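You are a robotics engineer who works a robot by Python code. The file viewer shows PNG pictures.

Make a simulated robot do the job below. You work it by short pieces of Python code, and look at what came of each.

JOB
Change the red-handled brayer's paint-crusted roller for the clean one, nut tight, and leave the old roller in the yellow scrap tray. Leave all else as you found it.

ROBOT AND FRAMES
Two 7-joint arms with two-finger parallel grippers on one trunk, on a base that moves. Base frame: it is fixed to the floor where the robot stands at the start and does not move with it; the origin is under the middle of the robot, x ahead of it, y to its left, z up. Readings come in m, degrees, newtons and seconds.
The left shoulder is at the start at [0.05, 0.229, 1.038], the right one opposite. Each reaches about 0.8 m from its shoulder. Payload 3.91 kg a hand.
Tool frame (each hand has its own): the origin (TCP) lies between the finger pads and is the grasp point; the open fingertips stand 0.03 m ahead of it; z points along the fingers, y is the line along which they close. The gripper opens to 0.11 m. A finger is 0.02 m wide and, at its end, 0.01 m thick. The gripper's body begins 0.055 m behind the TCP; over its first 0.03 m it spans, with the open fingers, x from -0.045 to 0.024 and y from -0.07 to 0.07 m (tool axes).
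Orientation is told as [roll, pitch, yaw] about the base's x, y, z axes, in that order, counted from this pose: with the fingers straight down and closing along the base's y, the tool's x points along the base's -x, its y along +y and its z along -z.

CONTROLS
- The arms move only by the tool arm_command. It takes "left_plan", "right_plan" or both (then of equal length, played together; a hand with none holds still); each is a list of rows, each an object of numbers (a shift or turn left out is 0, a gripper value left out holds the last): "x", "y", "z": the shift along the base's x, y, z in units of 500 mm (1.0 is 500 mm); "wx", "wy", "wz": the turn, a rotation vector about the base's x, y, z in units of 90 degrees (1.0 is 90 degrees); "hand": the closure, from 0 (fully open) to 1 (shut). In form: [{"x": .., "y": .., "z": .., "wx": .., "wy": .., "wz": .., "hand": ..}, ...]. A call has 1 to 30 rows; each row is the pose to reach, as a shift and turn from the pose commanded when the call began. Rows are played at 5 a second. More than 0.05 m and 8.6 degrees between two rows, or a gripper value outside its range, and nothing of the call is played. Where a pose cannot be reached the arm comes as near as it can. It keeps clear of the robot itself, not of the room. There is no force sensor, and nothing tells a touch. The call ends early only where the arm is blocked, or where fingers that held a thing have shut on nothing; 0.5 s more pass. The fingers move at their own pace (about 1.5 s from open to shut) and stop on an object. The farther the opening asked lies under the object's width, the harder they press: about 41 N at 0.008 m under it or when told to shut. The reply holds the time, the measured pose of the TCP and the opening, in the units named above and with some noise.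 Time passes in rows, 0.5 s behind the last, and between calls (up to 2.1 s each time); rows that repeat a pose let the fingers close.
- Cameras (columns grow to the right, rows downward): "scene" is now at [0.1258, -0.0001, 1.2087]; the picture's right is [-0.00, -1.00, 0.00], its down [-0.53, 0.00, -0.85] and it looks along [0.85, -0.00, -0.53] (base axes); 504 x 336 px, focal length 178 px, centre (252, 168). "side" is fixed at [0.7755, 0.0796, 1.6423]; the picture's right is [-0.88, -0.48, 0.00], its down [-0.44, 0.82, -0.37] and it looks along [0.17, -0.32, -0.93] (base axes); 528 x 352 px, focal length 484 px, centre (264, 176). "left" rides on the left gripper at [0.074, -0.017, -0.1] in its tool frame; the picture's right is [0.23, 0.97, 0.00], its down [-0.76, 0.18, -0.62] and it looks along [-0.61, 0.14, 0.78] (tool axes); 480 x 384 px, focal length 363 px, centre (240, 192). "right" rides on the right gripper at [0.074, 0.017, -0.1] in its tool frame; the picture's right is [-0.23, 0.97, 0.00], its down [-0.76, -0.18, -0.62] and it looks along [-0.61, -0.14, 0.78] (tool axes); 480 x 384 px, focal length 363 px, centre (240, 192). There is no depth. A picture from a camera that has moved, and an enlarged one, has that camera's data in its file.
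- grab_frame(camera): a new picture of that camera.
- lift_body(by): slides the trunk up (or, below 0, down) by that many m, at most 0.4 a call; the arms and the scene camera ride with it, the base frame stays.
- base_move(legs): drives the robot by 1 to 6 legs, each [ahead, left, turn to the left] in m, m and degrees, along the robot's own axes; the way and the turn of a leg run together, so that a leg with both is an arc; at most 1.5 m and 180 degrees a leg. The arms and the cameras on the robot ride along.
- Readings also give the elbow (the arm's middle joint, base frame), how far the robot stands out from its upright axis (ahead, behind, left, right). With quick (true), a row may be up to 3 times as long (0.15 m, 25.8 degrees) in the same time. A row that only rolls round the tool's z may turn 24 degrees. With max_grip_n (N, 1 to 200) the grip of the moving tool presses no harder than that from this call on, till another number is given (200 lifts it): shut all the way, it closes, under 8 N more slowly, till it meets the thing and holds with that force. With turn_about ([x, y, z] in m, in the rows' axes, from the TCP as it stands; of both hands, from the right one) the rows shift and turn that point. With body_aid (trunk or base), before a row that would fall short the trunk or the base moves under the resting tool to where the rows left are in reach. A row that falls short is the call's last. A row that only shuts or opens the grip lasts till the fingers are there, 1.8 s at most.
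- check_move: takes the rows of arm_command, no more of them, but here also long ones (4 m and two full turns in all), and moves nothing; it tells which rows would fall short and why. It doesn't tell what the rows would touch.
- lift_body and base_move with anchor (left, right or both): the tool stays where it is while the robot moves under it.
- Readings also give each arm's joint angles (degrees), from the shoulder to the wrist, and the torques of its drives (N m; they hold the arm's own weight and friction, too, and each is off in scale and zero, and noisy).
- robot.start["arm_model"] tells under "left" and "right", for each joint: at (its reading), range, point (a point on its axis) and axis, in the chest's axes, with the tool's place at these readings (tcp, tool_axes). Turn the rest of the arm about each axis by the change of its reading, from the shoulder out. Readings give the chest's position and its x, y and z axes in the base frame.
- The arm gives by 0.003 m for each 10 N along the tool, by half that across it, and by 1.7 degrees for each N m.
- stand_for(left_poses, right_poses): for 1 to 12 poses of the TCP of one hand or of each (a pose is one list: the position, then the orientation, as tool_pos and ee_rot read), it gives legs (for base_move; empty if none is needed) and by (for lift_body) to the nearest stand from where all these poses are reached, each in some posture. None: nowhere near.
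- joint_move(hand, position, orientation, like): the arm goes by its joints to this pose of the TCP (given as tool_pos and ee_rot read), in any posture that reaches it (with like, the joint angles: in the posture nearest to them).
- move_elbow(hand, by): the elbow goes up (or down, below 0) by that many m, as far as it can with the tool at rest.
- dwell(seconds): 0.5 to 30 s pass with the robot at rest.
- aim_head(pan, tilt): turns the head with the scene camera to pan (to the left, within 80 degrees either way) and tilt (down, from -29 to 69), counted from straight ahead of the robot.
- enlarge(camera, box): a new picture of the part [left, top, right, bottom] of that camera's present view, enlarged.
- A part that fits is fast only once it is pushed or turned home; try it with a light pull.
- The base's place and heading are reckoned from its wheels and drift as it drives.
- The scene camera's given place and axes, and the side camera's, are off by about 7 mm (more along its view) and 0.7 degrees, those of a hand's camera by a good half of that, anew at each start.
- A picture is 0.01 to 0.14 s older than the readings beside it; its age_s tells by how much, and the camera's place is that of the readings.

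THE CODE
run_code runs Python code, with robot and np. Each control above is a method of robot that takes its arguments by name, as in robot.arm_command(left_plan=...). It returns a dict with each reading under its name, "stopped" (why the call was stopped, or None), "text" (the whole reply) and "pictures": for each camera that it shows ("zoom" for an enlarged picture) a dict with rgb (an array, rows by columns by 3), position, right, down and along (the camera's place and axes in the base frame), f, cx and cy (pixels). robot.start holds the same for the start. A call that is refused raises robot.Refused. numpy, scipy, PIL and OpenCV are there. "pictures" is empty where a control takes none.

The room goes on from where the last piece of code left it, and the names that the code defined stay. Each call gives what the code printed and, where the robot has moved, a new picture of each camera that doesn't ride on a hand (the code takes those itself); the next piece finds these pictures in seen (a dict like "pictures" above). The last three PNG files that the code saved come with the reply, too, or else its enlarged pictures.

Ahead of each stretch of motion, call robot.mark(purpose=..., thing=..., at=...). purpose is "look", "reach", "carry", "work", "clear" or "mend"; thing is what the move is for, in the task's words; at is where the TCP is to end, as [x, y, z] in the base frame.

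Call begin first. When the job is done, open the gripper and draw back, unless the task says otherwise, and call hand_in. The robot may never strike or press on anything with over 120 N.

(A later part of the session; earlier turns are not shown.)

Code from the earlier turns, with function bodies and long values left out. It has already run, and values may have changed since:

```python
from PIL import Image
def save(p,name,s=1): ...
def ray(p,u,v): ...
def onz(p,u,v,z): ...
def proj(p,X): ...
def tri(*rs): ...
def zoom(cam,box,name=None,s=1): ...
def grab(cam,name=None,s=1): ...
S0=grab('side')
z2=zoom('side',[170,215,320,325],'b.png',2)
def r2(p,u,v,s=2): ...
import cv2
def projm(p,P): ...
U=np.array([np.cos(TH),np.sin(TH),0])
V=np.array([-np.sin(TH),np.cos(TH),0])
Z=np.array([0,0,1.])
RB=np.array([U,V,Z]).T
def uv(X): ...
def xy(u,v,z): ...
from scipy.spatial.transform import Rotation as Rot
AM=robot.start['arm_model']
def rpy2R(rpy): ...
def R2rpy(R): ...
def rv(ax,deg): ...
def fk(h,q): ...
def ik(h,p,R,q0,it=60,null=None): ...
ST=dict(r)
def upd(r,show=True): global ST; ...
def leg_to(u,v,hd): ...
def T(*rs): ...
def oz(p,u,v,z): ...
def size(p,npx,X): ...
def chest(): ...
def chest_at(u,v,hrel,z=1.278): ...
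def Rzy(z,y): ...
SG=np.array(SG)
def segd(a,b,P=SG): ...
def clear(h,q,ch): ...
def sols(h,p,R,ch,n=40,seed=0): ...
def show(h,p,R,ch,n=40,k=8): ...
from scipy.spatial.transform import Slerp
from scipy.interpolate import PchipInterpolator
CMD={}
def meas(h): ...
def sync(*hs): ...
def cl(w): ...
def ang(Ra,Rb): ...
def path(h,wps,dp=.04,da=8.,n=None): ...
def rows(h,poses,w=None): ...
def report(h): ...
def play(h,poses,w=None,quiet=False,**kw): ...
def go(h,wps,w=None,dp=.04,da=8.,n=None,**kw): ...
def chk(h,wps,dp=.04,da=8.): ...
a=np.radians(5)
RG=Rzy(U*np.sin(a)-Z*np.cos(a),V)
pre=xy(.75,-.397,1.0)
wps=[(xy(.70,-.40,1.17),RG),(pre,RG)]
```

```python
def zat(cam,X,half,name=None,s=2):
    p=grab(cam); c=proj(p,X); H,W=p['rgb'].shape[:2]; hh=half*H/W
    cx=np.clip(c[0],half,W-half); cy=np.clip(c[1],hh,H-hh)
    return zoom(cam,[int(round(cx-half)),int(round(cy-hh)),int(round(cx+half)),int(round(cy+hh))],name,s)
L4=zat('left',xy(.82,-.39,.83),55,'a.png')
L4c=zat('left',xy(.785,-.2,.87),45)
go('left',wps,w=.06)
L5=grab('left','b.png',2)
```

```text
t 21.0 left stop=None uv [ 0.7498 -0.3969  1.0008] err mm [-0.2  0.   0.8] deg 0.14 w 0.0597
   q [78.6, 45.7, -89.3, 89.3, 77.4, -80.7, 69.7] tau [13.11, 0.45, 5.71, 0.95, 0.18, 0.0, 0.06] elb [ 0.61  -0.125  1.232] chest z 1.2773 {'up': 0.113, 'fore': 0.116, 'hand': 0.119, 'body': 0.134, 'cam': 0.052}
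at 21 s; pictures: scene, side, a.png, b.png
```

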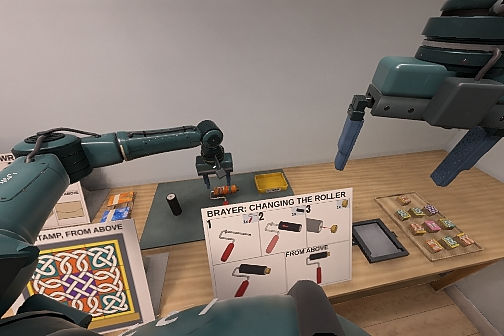

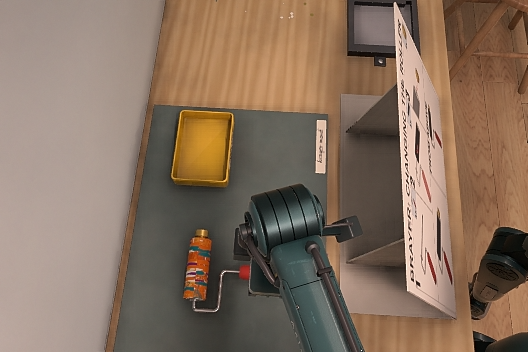

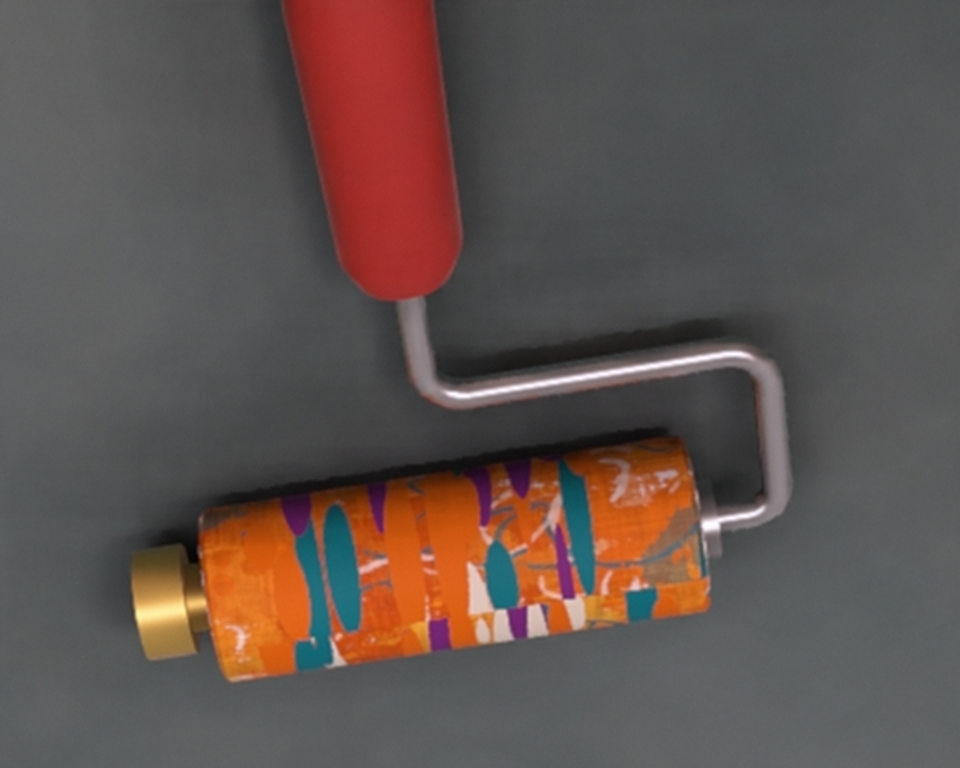

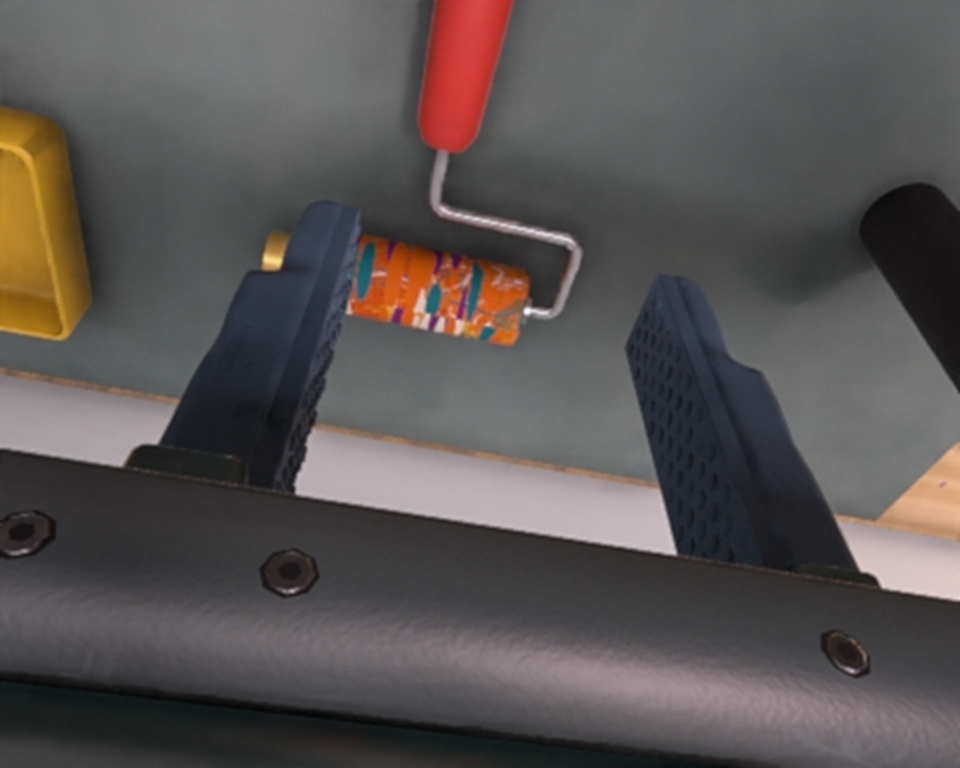

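```python
from PIL import ImageDraw
def overlay(p,pts,name,s=2,lines=()):
    im=Image.fromarray(np.asarray(p['rgb']).astype('uint8')); im=im.resize((im.width*s,im.height*s),Image.LANCZOS); d=ImageDraw.Draw(im)
    for X in pts:
        u,v=proj(p,X)*s; d.line([u-6,v,u+6,v],fill=(0,255,0)); d.line([u,v-6,u,v+6],fill=(0,255,0))
    for Ls in lines: d.line([tuple(proj(p,X)*s) for X in Ls],fill=(0,255,0))
    im.save(name)
L5z=zoom('left',[195,60,315,170],'a.png',2)
p,R=meas('left'); w=ST['left_gripper_width']
tips=[p+R@np.array([x,y*w/2,.03]) for x in(-.01,0,.01) for y in(-1,1)]
zt=zoom('left',[140,85,200,140]);overlay(zt,tips,'b.png')
zt2=zoom('left',[300,125,370,185]);overlay(zt2,tips,'c.png')
print(R.T@(L5['position']-p))
print('handle tip',T(r2(L4,410,296),r2(L5,444,151)))
print('bend',T(r2(L4,432,386),r2(L5,438,208)))
print('bend2',T(r2(L4,760,362),r2(L5,573,244)))
print('bend3',T(r2(L4,772,506),r2(L5,555,310)))
```

```text
[ 0.0747 -0.0158 -0.1003]
handle tip (array([ 0.7925, -0.4019,  0.8344]), array([0.0012, 0.0012]))
bend (array([ 0.8235, -0.4   ,  0.8221]), array([0.0001, 0.0001]))
bend2 (array([ 0.8295, -0.3376,  0.8209]), array([0.0023, 0.0023]))
bend3 (array([ 0.8585, -0.3382,  0.8308]), array([0.0015, 0.0015]))
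at 21 s; pictures: a.png, b.png, c.png
```

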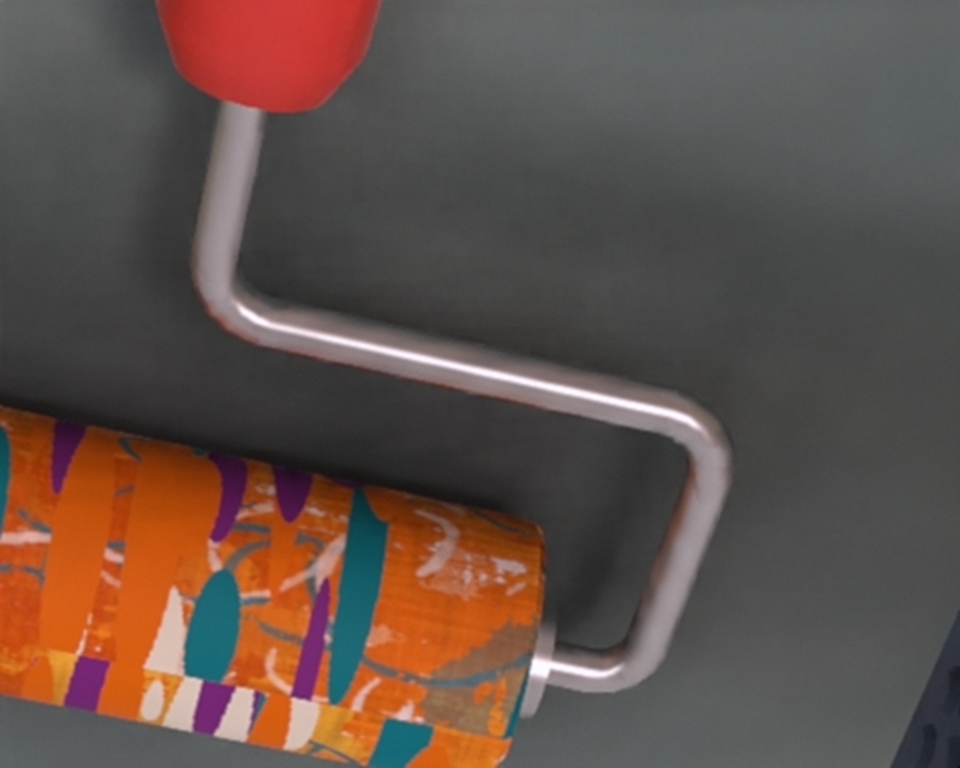

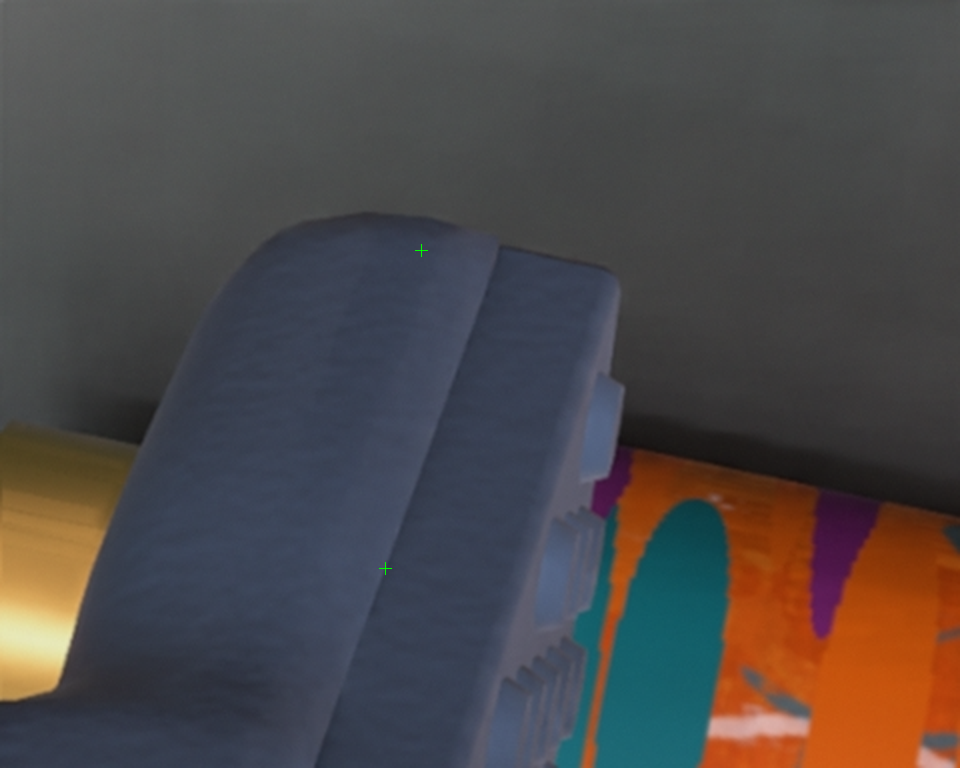

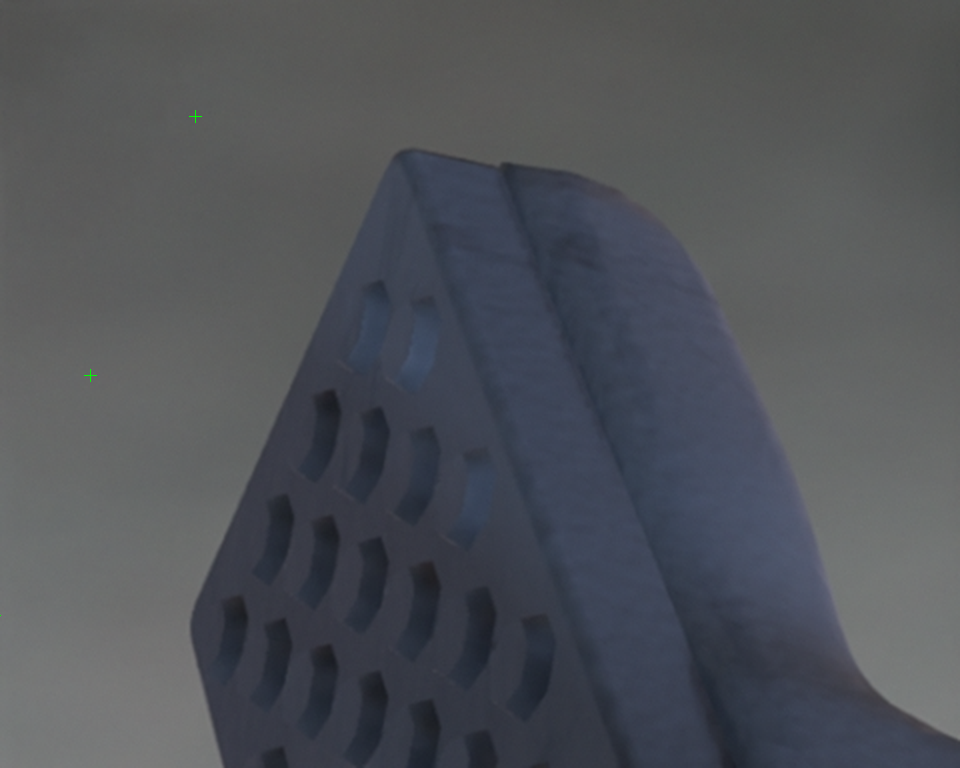

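```python
p,R=meas('left')
def tool_on_z(pic,u,v,h,z=.03,s=2):
    p,R=meas(h); o,d=r2(pic,u,v,s); o=R.T@(o-p); d=R.T@d; return o+d*(z-o[2])/d[2]
print(tool_on_z(zt,620,270,'left'),tool_on_z(zt2,401,145,'left'),tool_on_z(zt2,187,620,'left'))
def fix(pic,R,d):
    q=dict(pic); q['position']=np.array(pic['position'])+R@np.array(d); return q
dL=[0,-.0053,0]
A=fix(L4,rpy2R([0,0,0]),dL); B=fix(L5z,R,dL)
for n,a,b in(('teal top',(497,541),(223,568)),('teal2 top',(566,459),(359,490)),('teal2 bot',(588,592),(336,702)),('purple',(561,503),(324,579)),('purple bot',(569,597),(303,698)),('white top',(478,562),(176,586)),('purple2',(517,609),(240,686)),('bend',(430,389),(224,306)),('bend2',(760,362),(702,428)),('bend3',(772,508),(637,661))):
    print(n,T(r2(A,*a),r2(B,*b)))
B0=fix(L5,R,dL)
for z in(.825,.83): print(z,oz(B,243,108,z),oz(B,215,265,z),oz(B0,473,2,z),oz(B,280,330,z),oz(B,660,408,z),oz(B,560,668,z))
```

```text
[ 0.0107 -0.0245  0.03  ] [0.0105 0.0366 0.03  ] [-0.0087  0.0364  0.03  ]
teal top (array([ 0.8634, -0.398 ,  0.8204]), array([0.0011, 0.0011]))
teal2 top (array([ 0.858 , -0.3813,  0.8039]), array([0.0011, 0.0011]))
teal2 bot (array([ 0.8742, -0.3807,  0.829 ]), array([0.0002, 0.0002]))
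purple (array([ 0.8826, -0.3822,  0.7894]), array([0.0004, 0.0004]))
purple bot (array([ 0.877 , -0.3847,  0.8261]), array([0.0003, 0.0003]))
white top (array([ 0.8702, -0.403 ,  0.8174]), array([0.0016, 0.0016]))
purple2 (array([ 0.8598, -0.3954,  0.8477]), array([0.0001, 0.0001]))
bend (array([ 0.829 , -0.4055,  0.8126]), array([0.0001, 0.0001]))
bend2 (array([ 0.8316, -0.3417,  0.8156]), array([0.002, 0.002]))
bend3 (array([ 0.8615, -0.3423,  0.8256]), array([0.0012, 0.0012]))
0.825 [ 0.7968 -0.4087  0.825 ] [ 0.8167 -0.4082  0.825 ] [ 0.7416 -0.4087  0.825 ] [ 0.8233 -0.399   0.825 ] [ 0.8228 -0.3516  0.825 ] [ 0.8642 -0.3524  0.825 ]
0.83 [ 0.7944 -0.4089  0.83  ] [ 0.8139 -0.4083  0.83  ] [ 0.7402 -0.4089  0.83  ] [ 0.8204 -0.3993  0.83  ] [ 0.8199 -0.3528  0.83  ] [ 0.8606 -0.3537  0.83  ]
at 21 s; pictures: none, as the robot has not moved
```

```python
robot.mark(purpose='reach',thing='red-handled brayer',at=list(xy(.752,-.408,.846)))
upd(robot.move_elbow(hand='left',by=.07),False); report('left')
go('left',[(xy(.749,-.408,.885),RG)],w=.06,dp=.03)
L6=grab('left','b.png',2)
```

```text
t 22.1 left stop=None uv [ 0.7502 -0.3972  1.0007] err mm [ 0.3 -0.1  0.7] deg 0.0 w 0.0597
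   q [98.9, 41.8, -119.2, 89.2, 92.5, -65.4, 71.2] tau [12.73, -0.57, 5.61, -0.75, 0.17, -0.04, 0.08] elb [ 0.62  -0.145  1.305] chest z 1.2767 {'up': 0.178, 'fore': 0.147, 'hand': 0.119, 'body': 0.134, 'cam': 0.052}
t 23.4 left stop=None uv [ 0.7475 -0.4054  0.8841] err mm [-2.5  1.7 -0.9] deg 0.32 w 0.0597
   q [84.4, 34.5, -120.9, 77.7, 87.3, -54.1, 71.8] tau [13.44, 0.21, 4.55, -0.4, -0.05, 0.16, 0.11] elb [ 0.624 -0.183  1.242] chest z 1.2774 {'up': 0.123, 'fore': 0.085, 'hand': 0.107, 'body': 0.138, 'cam': 0.061}
at 23 s; pictures: scene, side, b.png
```

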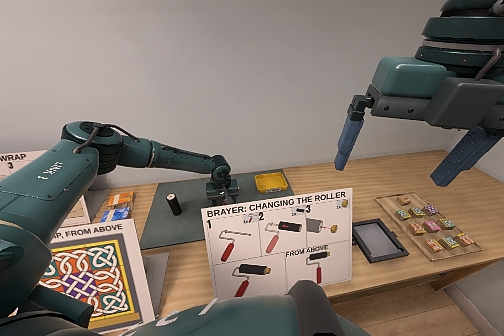

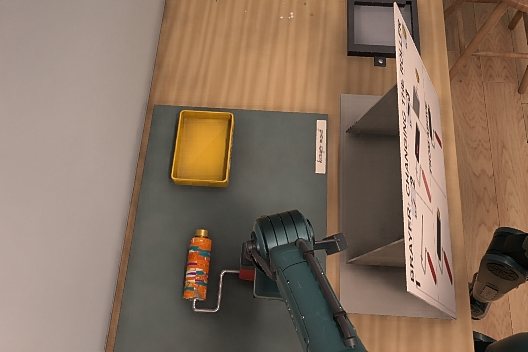

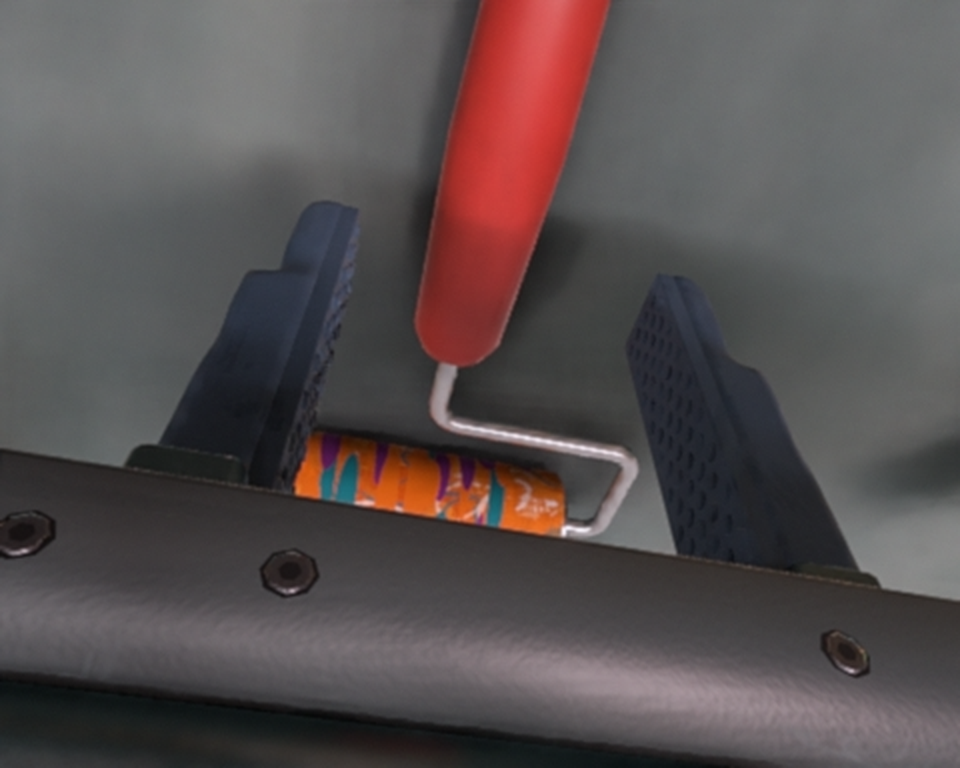

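```python
L6z=zoom('left',[200,165,330,280],'a.png',2)
L6b=grab('left')
print(L6['position'],L6b['position'])
r=robot.grab_frame(camera='left'); print(r.keys()); print(r['text'])
dL=[0.0005,-.006,0]
B=fix(L5z,RG,dL);C=fix(L6b,RG,dL)
for n,a,b in(('bend',(224,306),(442,418)),('bend2',(702,428),(626,460)),('bend3',(637,661),(594,527)),('teal top',(223,568),(453,493)),('teal2 top',(359,490),(495,472))):
    print(n,T(r2(B,*a),r2(C,*b)))
for z in(.825,.83): print(z,oz(C,447,368,z),oz(C,544,2,z),oz(C,502,170,z))
```

```text
[ 0.7816 -0.1035  0.9778] [ 0.7816 -0.1035  0.9778]
dict_keys(['stopped', 'text', 'taken', 'pictures'])
taken
bend (array([ 0.8205, -0.4071,  0.8263]), array([0.0002, 0.0002]))
bend2 (array([ 0.8218, -0.348 ,  0.8288]), array([0.0006, 0.0006]))
bend3 (array([ 0.8582, -0.3453,  0.8282]), array([0.0009, 0.0009]))
teal top (array([ 0.8587, -0.398 ,  0.824 ]), array([0.0019, 0.0019]))
teal2 top (array([ 0.8429, -0.3854,  0.8246]), array([0., 0.]))
0.825 [ 0.8016 -0.4097  0.825 ] [ 0.7038 -0.4103  0.825 ] [ 0.7395 -0.4095  0.825 ]
0.83 [ 0.7971 -0.4103  0.83  ] [ 0.7025 -0.4109  0.83  ] [ 0.737  -0.4101  0.83  ]
at 23 s; pictures: a.png
```

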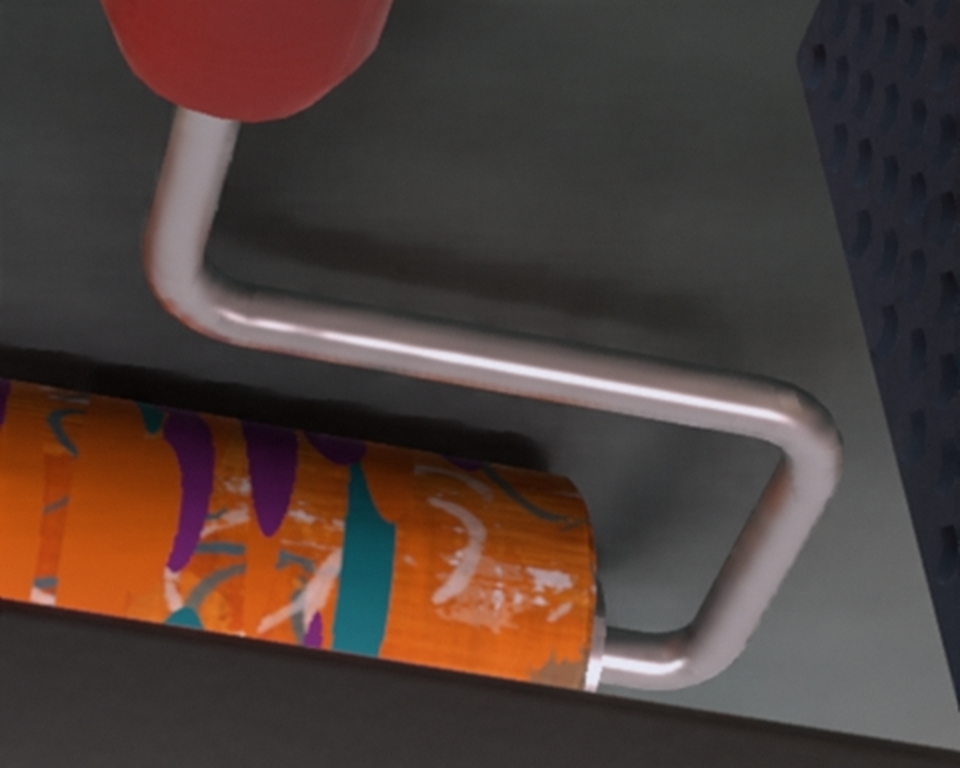

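```python
PG=xy(.752,-.4092,.846)
go('left',[(PG,RG)],w=.045,dp=.015)
play('left',[CMD['left']],w=0)
STG=dict(ST)
L7=grab('left','a.png',2)
```

```text
t 24.3 left stop=None uv [ 0.75   -0.408   0.8457] err mm [-2.3  0.2 -0.3] deg 0.3 w 0.0447
   q [80.0, 31.1, -122.1, 71.2, 88.0, -50.3, 69.8] tau [13.43, 0.82, 3.73, -0.3, -0.02, 0.17, 0.11] elb [ 0.621 -0.202  1.22 ] chest z 1.2769 {'up': 0.102, 'fore': 0.072, 'hand': 0.114, 'body': 0.13, 'cam': 0.053}
t 25.1 left stop=None uv [ 0.7499 -0.4078  0.8457] err mm [-2.5  0.4 -0.3] deg 0.32 w 0.0252
   q [80.0, 31.2, -122.1, 71.3, 87.9, -50.2, 69.9] tau [13.7, 0.56, 3.94, -0.26, 0.08, 0.06, 0.09] elb [ 0.622 -0.199  1.22 ] chest z 1.2769 {'up': 0.102, 'fore': 0.073, 'hand': 0.114, 'body': 0.13, 'cam': 0.053}
at 25 s; pictures: scene, side, a.png
```

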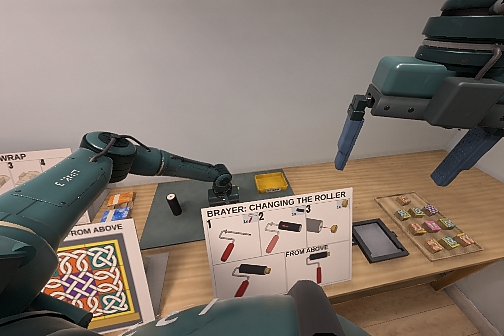

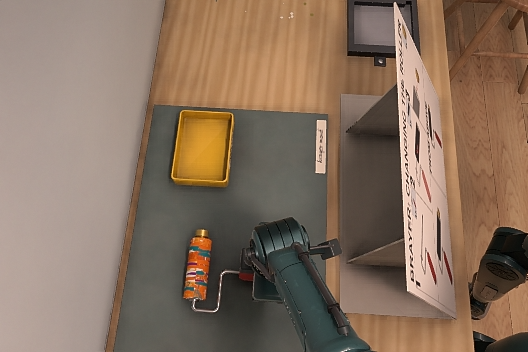

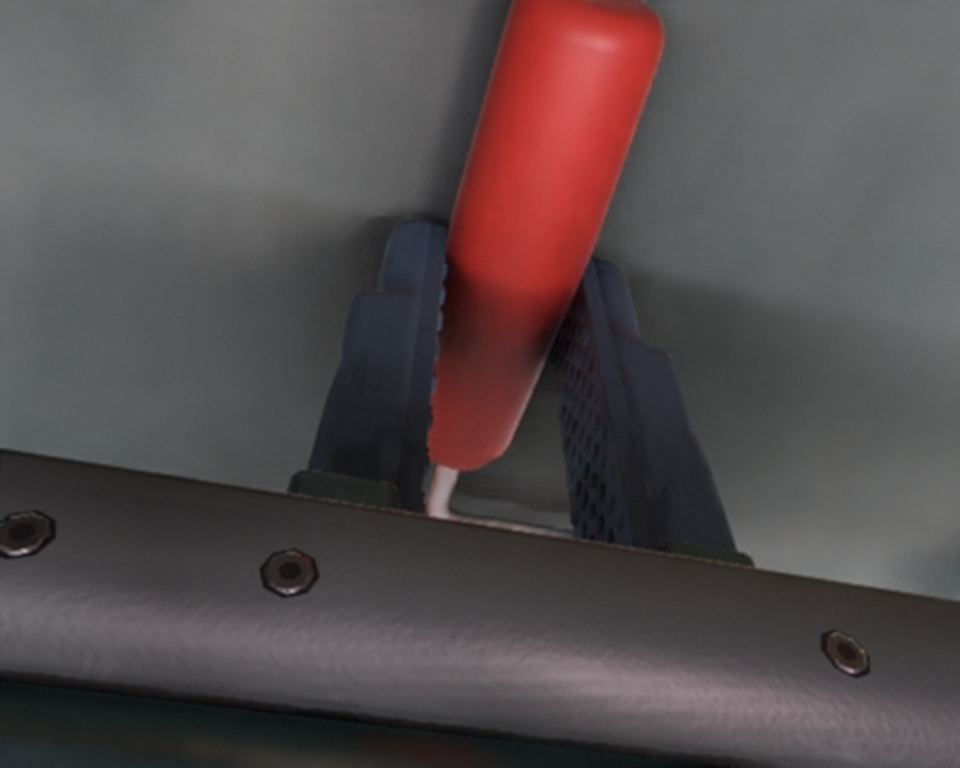

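```python
sync('left'); PGm,RGm=meas('left')
def nz(v): v=np.array(v,float); return v/np.linalg.norm(v)
nutL=RGm.T@(xy(.862,-.475,.83)-PGm); aL=RGm.T@(-V); hL=RGm.T@U
print(nutL,aL,hL)
def leftpose(N,a,h):
    a=nz(a);h=nz(np.array(h)-a*(a@h)); R=np.array([a,h,np.cross(a,h)]).T@np.array([aL,hL,np.cross(aL,hL)]); return N-R@nutL,R
def margin(h,q):
    rg=np.array(AM[h]['range']); return np.minimum(q-rg[:,0],rg[:,1]-q)
I=(np.zeros(3),np.eye(3))
def near(h,p,R,q0,lab=''):
    q,e=ik(h,p,R,q0,150); print('  ',lab,np.round(q),round(e,4),'elb',np.round(fk(h,q)[2][3],2)); return q
qL0=robot.start['left_joint angles'];qR0=ST['right_joint angles']
for N,a,h in(((.39,-.14,-.04),(-.2,-.35,.91),(.9,-.35,0)),((.40,-.14,-.04),(-.2,-.45,.87),(.95,-.2,0)),((.40,-.15,-.035),(-.1,-.35,.93),(.95,-.2,0))):
    N=np.array(N);a=nz(a); p,R=leftpose(N,a,h); print(N,a,p,R[:,2])
    near('left',p,R,qL0,'L')
    Rn=Rzy(-a,[0,-1,0])
    q=near('right',N+.02*a,Rn,[110,35,-75,110,-50,90,60],'nut'); near('right',N+.08*a,Rn,q,'pre')
    for az in(-120,-90,-60):
        d=np.array([np.cos(np.radians(az)),np.sin(np.radians(az)),0]); d=nz(d-a*(d@a)); g=np.radians(50)
        z=-(a*np.cos(g)+d*np.sin(g)); Rr=Rzy(z,np.cross(z,a))
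        q1=near('right',N-.05*a-.01*z,Rr,q,f'roller az{az}'); near('right',N+.075*a-.01*z,Rr,q1,'   up')
```

```text
[-0.1104 -0.0672  0.0249] [-0.     -1.      0.0017] [-0.9966  0.0001  0.0819]
[ 0.39 -0.14 -0.04] [-0.2009 -0.3517  0.9143] [ 0.3054 -0.0599 -0.1013] [-0.2557 -0.8829 -0.3939]
   L [ 53.  29. -55. 123.  99. -58.  55.] 0.0 elb [ 0.28  0.37 -0.16]
   nut [109.  56. -80. 121. -71.  82.  67.] 0.0 elb [ 0.23 -0.48  0.06]
   pre [114.  57. -76. 117. -64.  89.  65.] 0.0001 elb [ 0.22 -0.48  0.08]
   roller az-120 [ 82.  79. -89. 137. -84.  13. -12.] 0.0 elb [ 0.13 -0.53 -0.01]
      up [ 94.  89. -74. 136. -54.  32. -21.] 0.0 elb [ 0.07 -0.54  0.01]
   roller az-90 [ 69.  71. -70. 119. -38.  44. -77.] 0.0 elb [ 0.17 -0.52 -0.04]
      up [ 81.  78. -62. 118. -30.  57. -65.] 0.0 elb [ 0.13 -0.53 -0.  ]
   roller az-60 [ 72.  57. -66. 102. -39.  74. -93.] 0.0 elb [ 0.23 -0.48 -0.05]
      up [ 83.  62. -60. 102. -30.  84. -82.] 0.0 elb [ 0.21 -0.49 -0.01]
[ 0.4  -0.14 -0.04] [-0.2001 -0.4501  0.8703] [ 0.3084 -0.0679 -0.101 ] [-0.1011 -0.8748 -0.4737]
   L [ 57.  29. -59. 127.  85. -56.  70.] 0.0 elb [ 0.29  0.37 -0.14]
   nut [105.  59. -78. 120. -70.  77.  62.] 0.0 elb [ 0.22 -0.48  0.05]
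   pre [110.  61. -74. 116. -63.  85.  59.] 0.0001 elb [ 0.2  -0.49  0.06]
   roller az-120 [ 73.  78. -83. 134. -68.   8. -28.] 0.0001 elb [ 0.13 -0.53 -0.02]
      up [ 80.  91. -65. 135. -42.  26. -34.] 0.0001 elb [ 0.07 -0.54  0.01]
   roller az-90 [ 61.  68. -63. 115. -32.  45. -84.] 0.0 elb [ 0.17 -0.51 -0.06]
      up [ 71.  77. -56. 115. -25.  57. -74.] 0.0 elb [ 0.13 -0.53 -0.02]
   roller az-60 [ 68.  54. -62.  98. -37.  76. -98.] 0.0 elb [ 0.24 -0.47 -0.07]
      up [ 77.  61. -55.  99. -28.  85. -88.] 0.0 elb [ 0.21 -0.49 -0.02]
[ 0.4   -0.15  -0.035] [-0.1001 -0.3505  0.9312] [ 0.3003 -0.088  -0.0946] [-0.1114 -0.9267 -0.3589]
   L [ 54.  27. -59. 127.  83. -49.  74.] 0.0 elb [ 0.29  0.36 -0.16]
   nut [108.  54. -80. 114. -66.  87.  63.] 0.0 elb [ 0.24 -0.47  0.06]
   pre [113.  55. -77. 109. -60.  94.  61.] 0.0001 elb [ 0.23 -0.47  0.08]
   roller az-120 [ 78.  80. -81. 134. -72.  20. -17.] 0.0001 elb [ 0.12 -0.53 -0.01]
      up [ 90.  85. -68. 130. -52.  39. -18.] 0.0 elb [ 0.09 -0.54  0.01]
   roller az-90 [ 68.  70. -68. 115. -36.  50. -72.] 0.0 elb [ 0.17 -0.51 -0.04]
      up [ 81.  74. -60. 112. -30.  63. -60.] 0.0 elb [ 0.15 -0.52 -0.01]
   roller az-60 [ 71.  55. -64.  98. -37.  80. -90.] 0.0001 elb [ 0.23 -0.47 -0.06]
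      up [ 82.  58. -58.  94. -29.  90. -79.] 0.0 elb [ 0.23 -0.48 -0.01]
at 25 s; pictures: none, as the robot has not moved
```

```python
c,Rc=chest()
Rl=Rc@rv(Z,-24.9)@RG; pl=c+Rc@np.array([.36,.11,-.075])
robot.mark(purpose='carry',thing='red-handled brayer',at=list(pl))
wps=[(xy(.752,-.408,.98),RG),(xy(.725,-.41,1.14),RG),(pl,Rl)]
t=chk('left',wps,dp=.035)
if 'every row' in t: go('left',wps,dp=.035)
L8=grab('left','a.png',2)
```

```text
16 rows: every row is in reach
t 28.8 left stop=None uv [ 0.5501 -0.4548  1.203 ] err mm [1.8 2.8 1.1] deg 0.65 w 0.0251
   q [123.7, 37.4, -103.5, 120.9, 111.1, -82.8, 79.7] tau [9.24, -1.21, 5.17, -2.54, 0.29, 0.36, 0.05] elb [ 0.588 -0.154  1.418] chest z 1.2776 {'up': 0.253, 'fore': 0.279, 'hand': 0.169, 'body': 0.172, 'cam': 0.227}
at 29 s; pictures: scene, side, a.png
```

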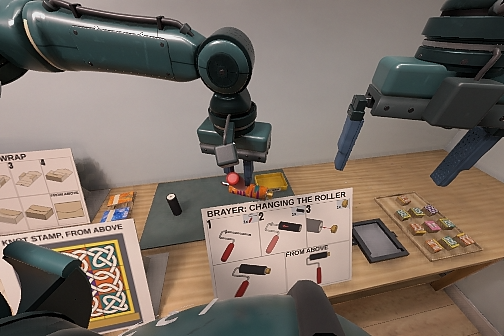

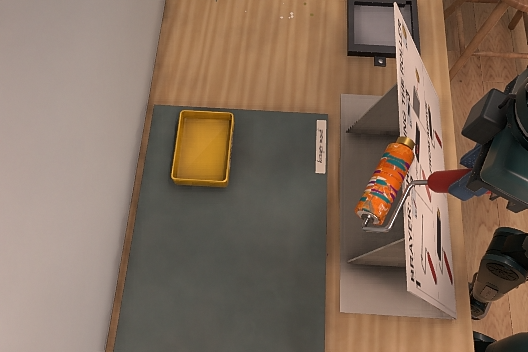

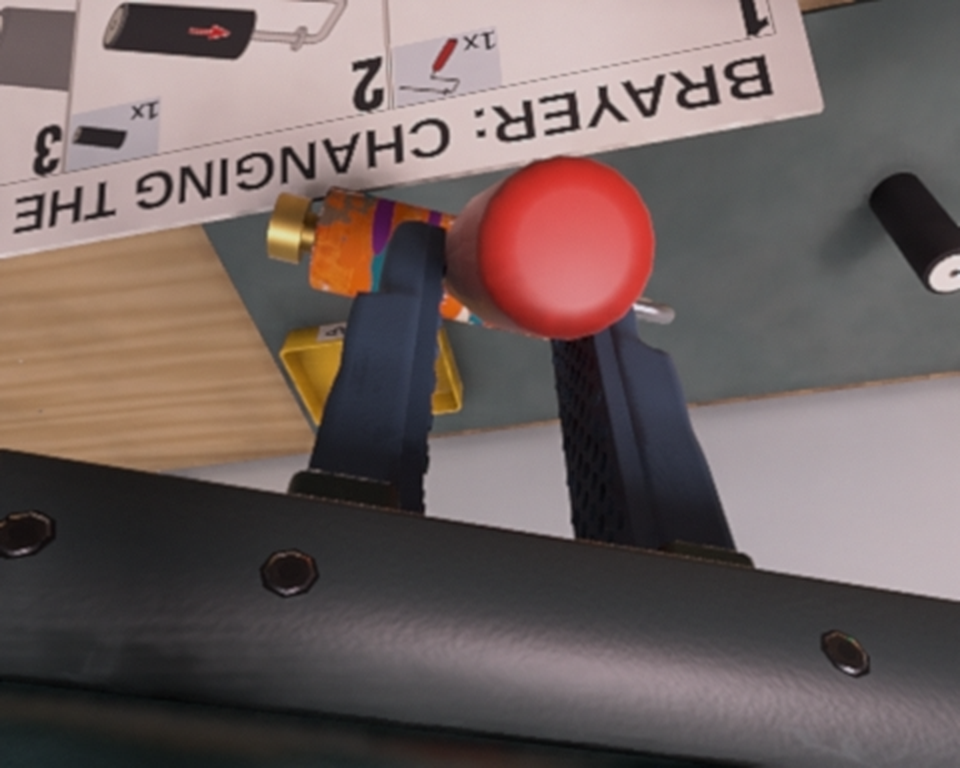

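```python
p,R=meas('left')
s8=zoom('side',[345,120,500,240],'a.png',2)
l8=zoom('left',[120,60,350,200],'b.png',2)
c8=zoom('scene',[205,150,290,210],'c.png',2)
```

```text
at 29 s; pictures: a.png, b.png, c.png
```

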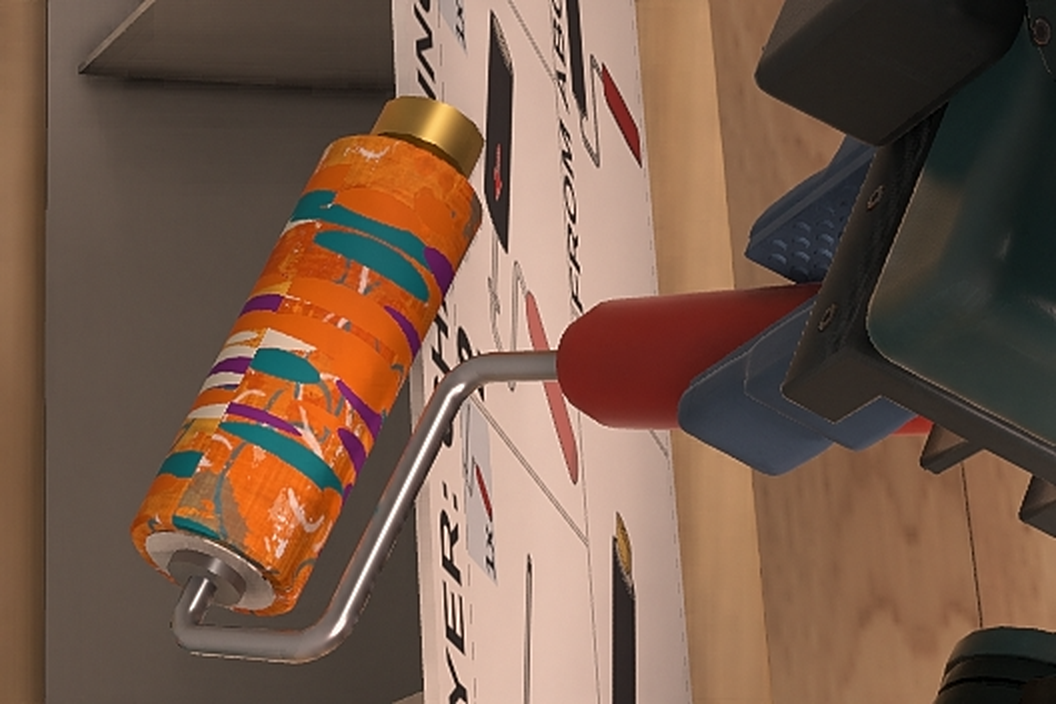

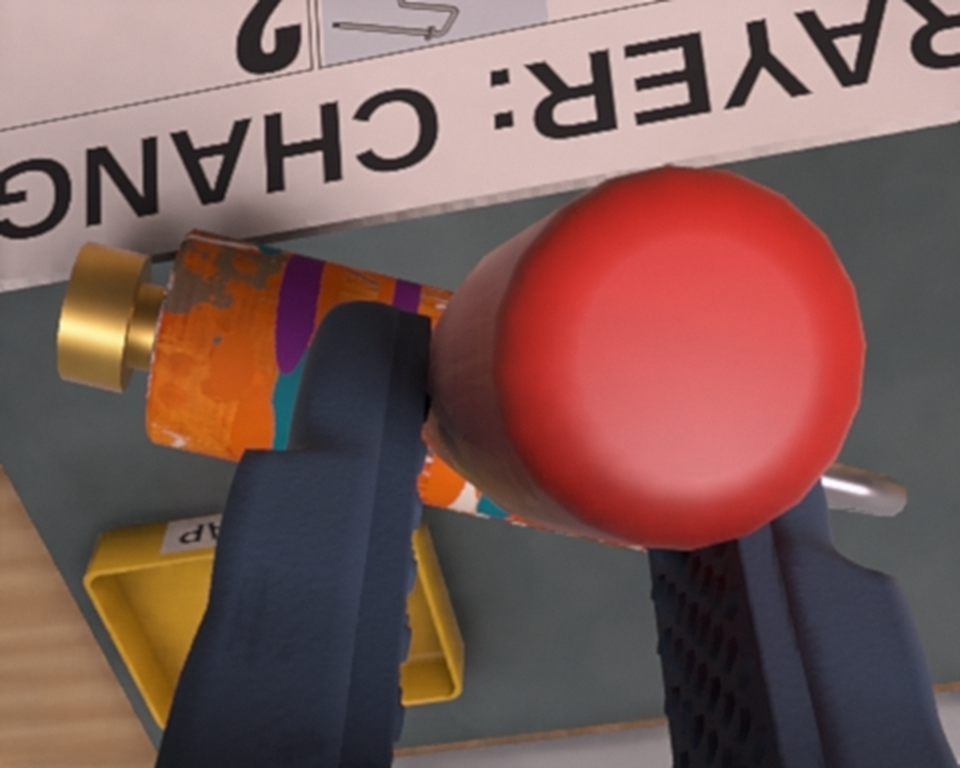

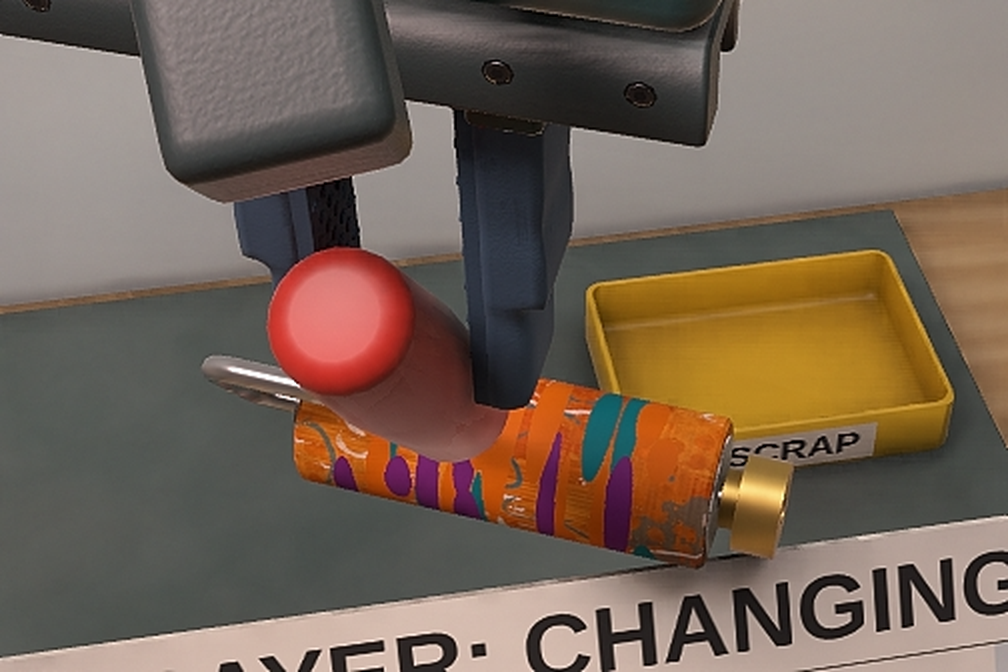

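```python
p,R=meas('left')
lf=fix(l8,R,dL)
def tl(X): return R.T@(X-p)
def on_plane(rr,P0,n):
    o,d=rr; return o+d*((P0-o)@n)/(d@n)
n1=tl(on_plane(r2(lf,104,317),p+R@np.array([0,-.062,0]),R[:,1])); print('nut from left only',n1)
print('nut',tl(tri(r2(lf,104,317),r2(c8,758,507))[0]),tl(tri(r2(lf,104,317),r2(s8,425,138))[0]),tri(r2(lf,104,317),r2(s8,425,138))[1])
print('handle end',tl(tri(r2(lf,690,360),r2(c8,335,315))[0]))
for a,b in(((690,360),.0245/ (366/2/l8['f'])),((104,317),.023/(147/2/l8['f']))):
    o,d=r2(lf,*a); print(tl(o+d*b/(d@l8['along'])))
print('side handle front',tl(on_plane(r2(s8,560,366),p+R@np.array([0,.008,0]),R[:,1])))
```

```text
nut from left only [-0.0553 -0.062   0.1389]
nut [-0.0383 -0.0572  0.1053] [-0.043  -0.0571  0.1186] [0.0017100612268984537, 0.001710061226898479]
handle end [ 0.0483 -0.0063 -0.0422]
[ 0.0318  0.0011 -0.009 ]
[-0.0431 -0.0583  0.1168]
side handle front [-0.0105  0.008   0.0609]
at 29 s; pictures: none, as the robot has not moved
```

```python
def plane(pic,a,b,s=2):
    o,d1=r2(pic,*a,s);_,d2=r2(pic,*b,s); return o,nz(np.cross(d1,d2))
def line2(pl1,pl2):
    d=nz(np.cross(pl1[1],pl2[1])); X=np.linalg.solve(np.array([pl1[1],pl2[1],d]),[pl1[0]@pl1[1],pl2[0]@pl2[1],d@p]); return X,d
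E,ed=line2(plane(lf,(0,290),(958,122)),plane(s8,(393,2),(423,702)))
print('edge',uv(E),uv(ed))
Ce=tri(r2(lf,168,337),r2(s8,408,176)); print('roller end',uv(Ce[0]),Ce[1],tl(Ce[0]))
print('dist',np.linalg.norm(np.cross(Ce[0]-E,ed)))
E2,ed2=line2(plane(c8,(0,668),(1006,517)),plane(s8,(393,2),(423,702))); Ce2=tri(r2(c8,716,497),r2(s8,408,176))
print(uv(E2),uv(Ce2[0]),np.linalg.norm(np.cross(Ce2[0]-E2,ed2)))
S1=grab('side')
d=np.abs(np.asarray(S1['rgb']).astype(int)-np.asarray(S0['rgb']).astype(int)).astype('uint8')
Image.fromarray(np.clip(d.astype(int)*3,0,255).astype('uint8')).resize((1056,704)).save('a.png')
zoom('left',[125,85,205,150],'b.png',2); zoom('scene',[245,180,285,207],'c.png',2)
```

```text
edge [ 0.5771 -0.4542  1.073 ] [0.0023 1.     0.0052]
roller end [ 0.5802 -0.5192  1.0902] [0.0020487070232072455, 0.002048707023207191] [-0.0432 -0.0466  0.1172]
dist 0.017807638640718437
[ 0.578  -0.4565  1.076 ] [ 0.5814 -0.5185  1.0935] 0.016925098793548754
at 29 s; pictures: a.png, b.png, c.png
```

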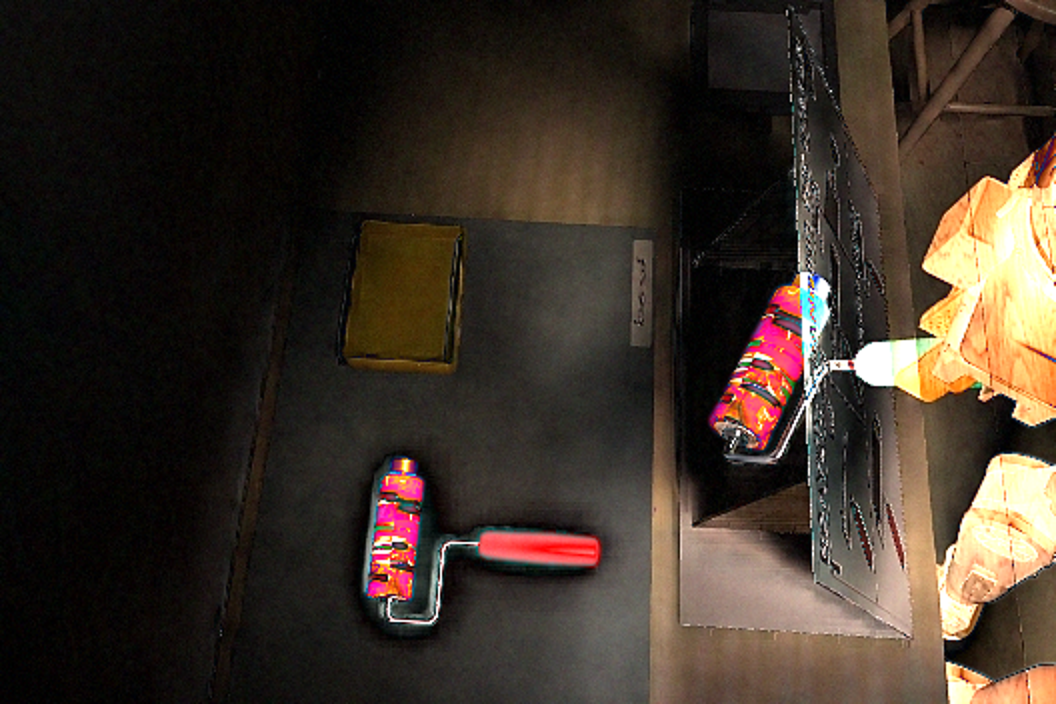

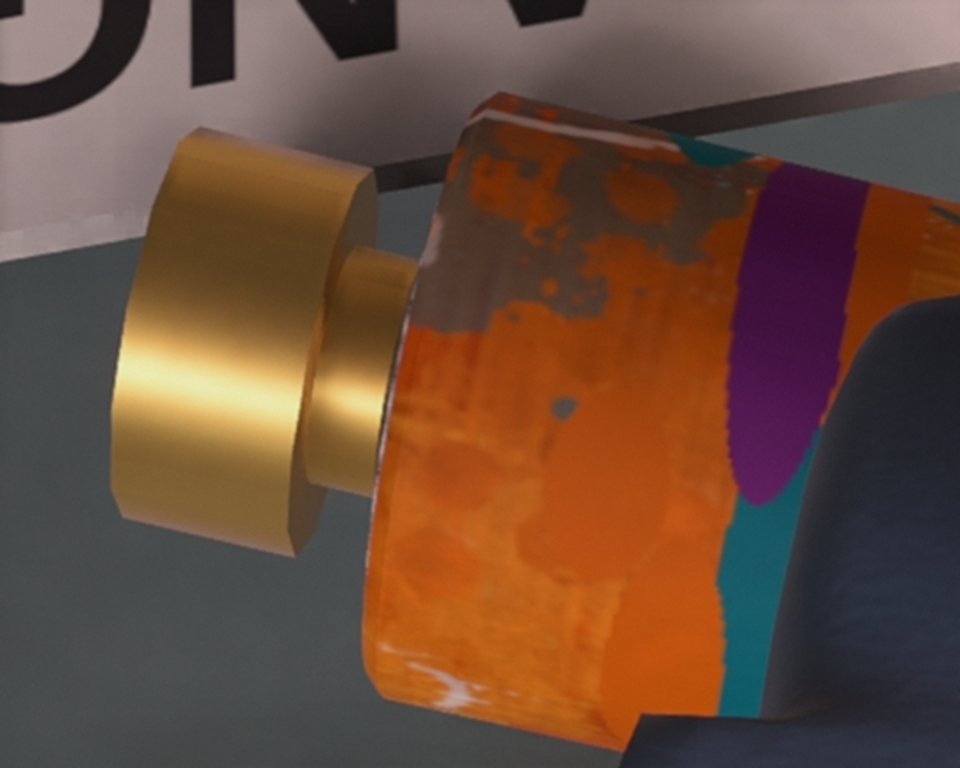

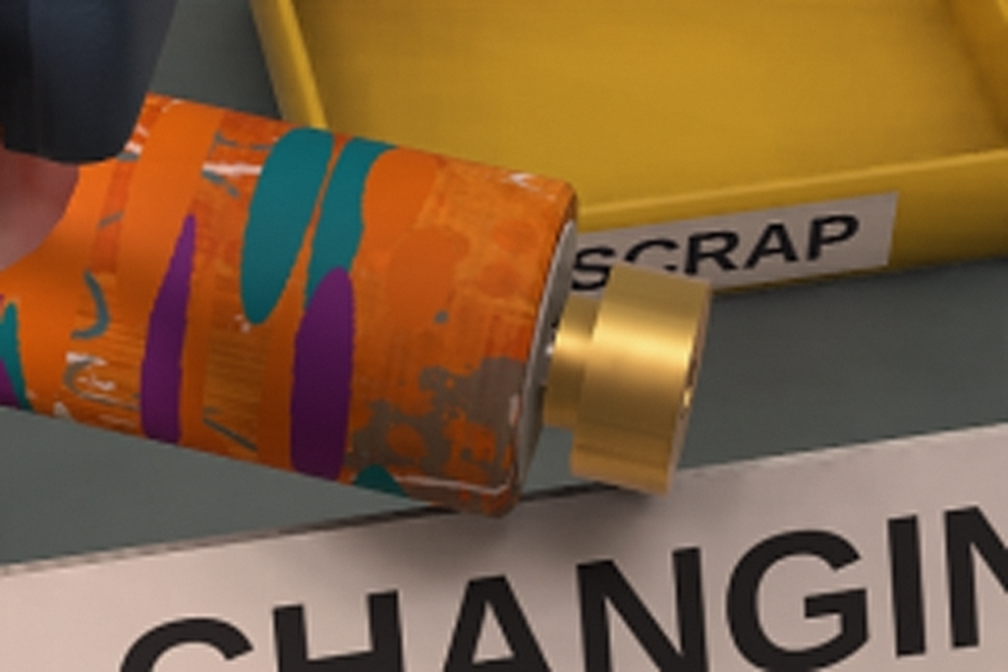

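```python
def redmask(pic):
    a=np.asarray(pic['rgb']).astype(float); return np.clip((a[...,0]-a[...,1]-15)/70,0,1)
m=redmask(z2)
for x in range(250,440,10):
    col=m[150:230,x]; X=uv(onz(z2,x,190,.83)); print(round(X[0],4),round(col.sum()*size(z2,2,xy(*X))*1e3,2),end=' | ')
print()
L7f=fix(L7,RGm,dL); m=redmask(L7)
for zc_ in(.823,):
  for u in np.arange(.70,.75,.005):
    vs=np.linspace(-.435,-.38,551); P=np.array([xy(u,v,zc_) for v in vs]); mx,my=projm(L7f,P[None]); val=cv2.remap(m.astype('float32'),mx,my,cv2.INTER_LINEAR)[0]
    print(round(u,3),round(val.sum()*.1,2),round((val*vs).sum()/max(val.sum(),1e-6),4))
```

```text
0.785 19.99 | 0.7798 24.12 | 0.7746 24.45 | 0.7694 24.75 | 0.7642 25.08 | 0.759 25.23 | 0.7537 25.61 | 0.7485 25.88 | 0.7433 26.25 | 0.7381 26.52 | 0.7329 26.73 | 0.7277 27.1 | 0.7225 26.82 | 0.7173 26.43 | 0.712 25.96 | 0.7068 25.72 | 0.7016 25.31 | 0.6964 24.88 | 0.6912 24.17 | 
0.7 24.06 -0.4072
0.705 24.55 -0.4072
0.71 24.92 -0.4072
0.715 25.31 -0.4072
0.72 25.64 -0.4072
0.725 25.83 -0.4072
0.73 26.34 -0.4072
0.735 26.41 -0.4071
0.74 26.02 -0.407
0.745 24.41 -0.4063
0.75 19.72 -0.4056
at 29 s; pictures: none, as the robot has not moved
```

```python
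sync('left'); p,R=meas('left')
At=np.array([-.043,.002,.117]); print(uv(p+R@At))
def Rtilt(al,yaw=0):
    a=np.radians(al); return rv(Z,yaw)@Rzy(U*np.sin(a)-Z*np.cos(a),V)
def at(pt,X,R): return (X-R@pt,R)
wps=[at(At,xy(.618,-.468,1.125),Rtilt(-14,-19)),at(At,xy(.72,-.42,1.09),Rtilt(-24,0)),at(At,xy(.81,-.407,.85),Rtilt(-17,0))]
robot.mark(purpose='mend',thing='red-handled brayer',at=list(xy(.755,-.407,.85)))
t=chk('left',wps,dp=.03,da=6)
if 'every row' in t: go('left',wps,dp=.03,da=6)
L9=grab('left','a.png',2)
```

```text
[ 0.6003 -0.475   1.0907]
18 rows: every row is in reach
t 32.9 left stop=None uv [ 0.8033 -0.4109  0.974 ] err mm [ 1.  -1.6 -0.5] deg 0.55 w 0.0251
   q [85.3, 22.7, -113.3, 38.0, 118.4, -85.1, 35.8] tau [17.65, 0.71, 3.08, -1.66, 0.27, -0.18, 0.12] elb [ 0.62  -0.25   1.248] chest z 1.2774 {'up': 0.136, 'fore': 0.144, 'hand': 0.204, 'body': 0.219, 'cam': 0.148}
at 33 s; pictures: scene, side, a.png
```

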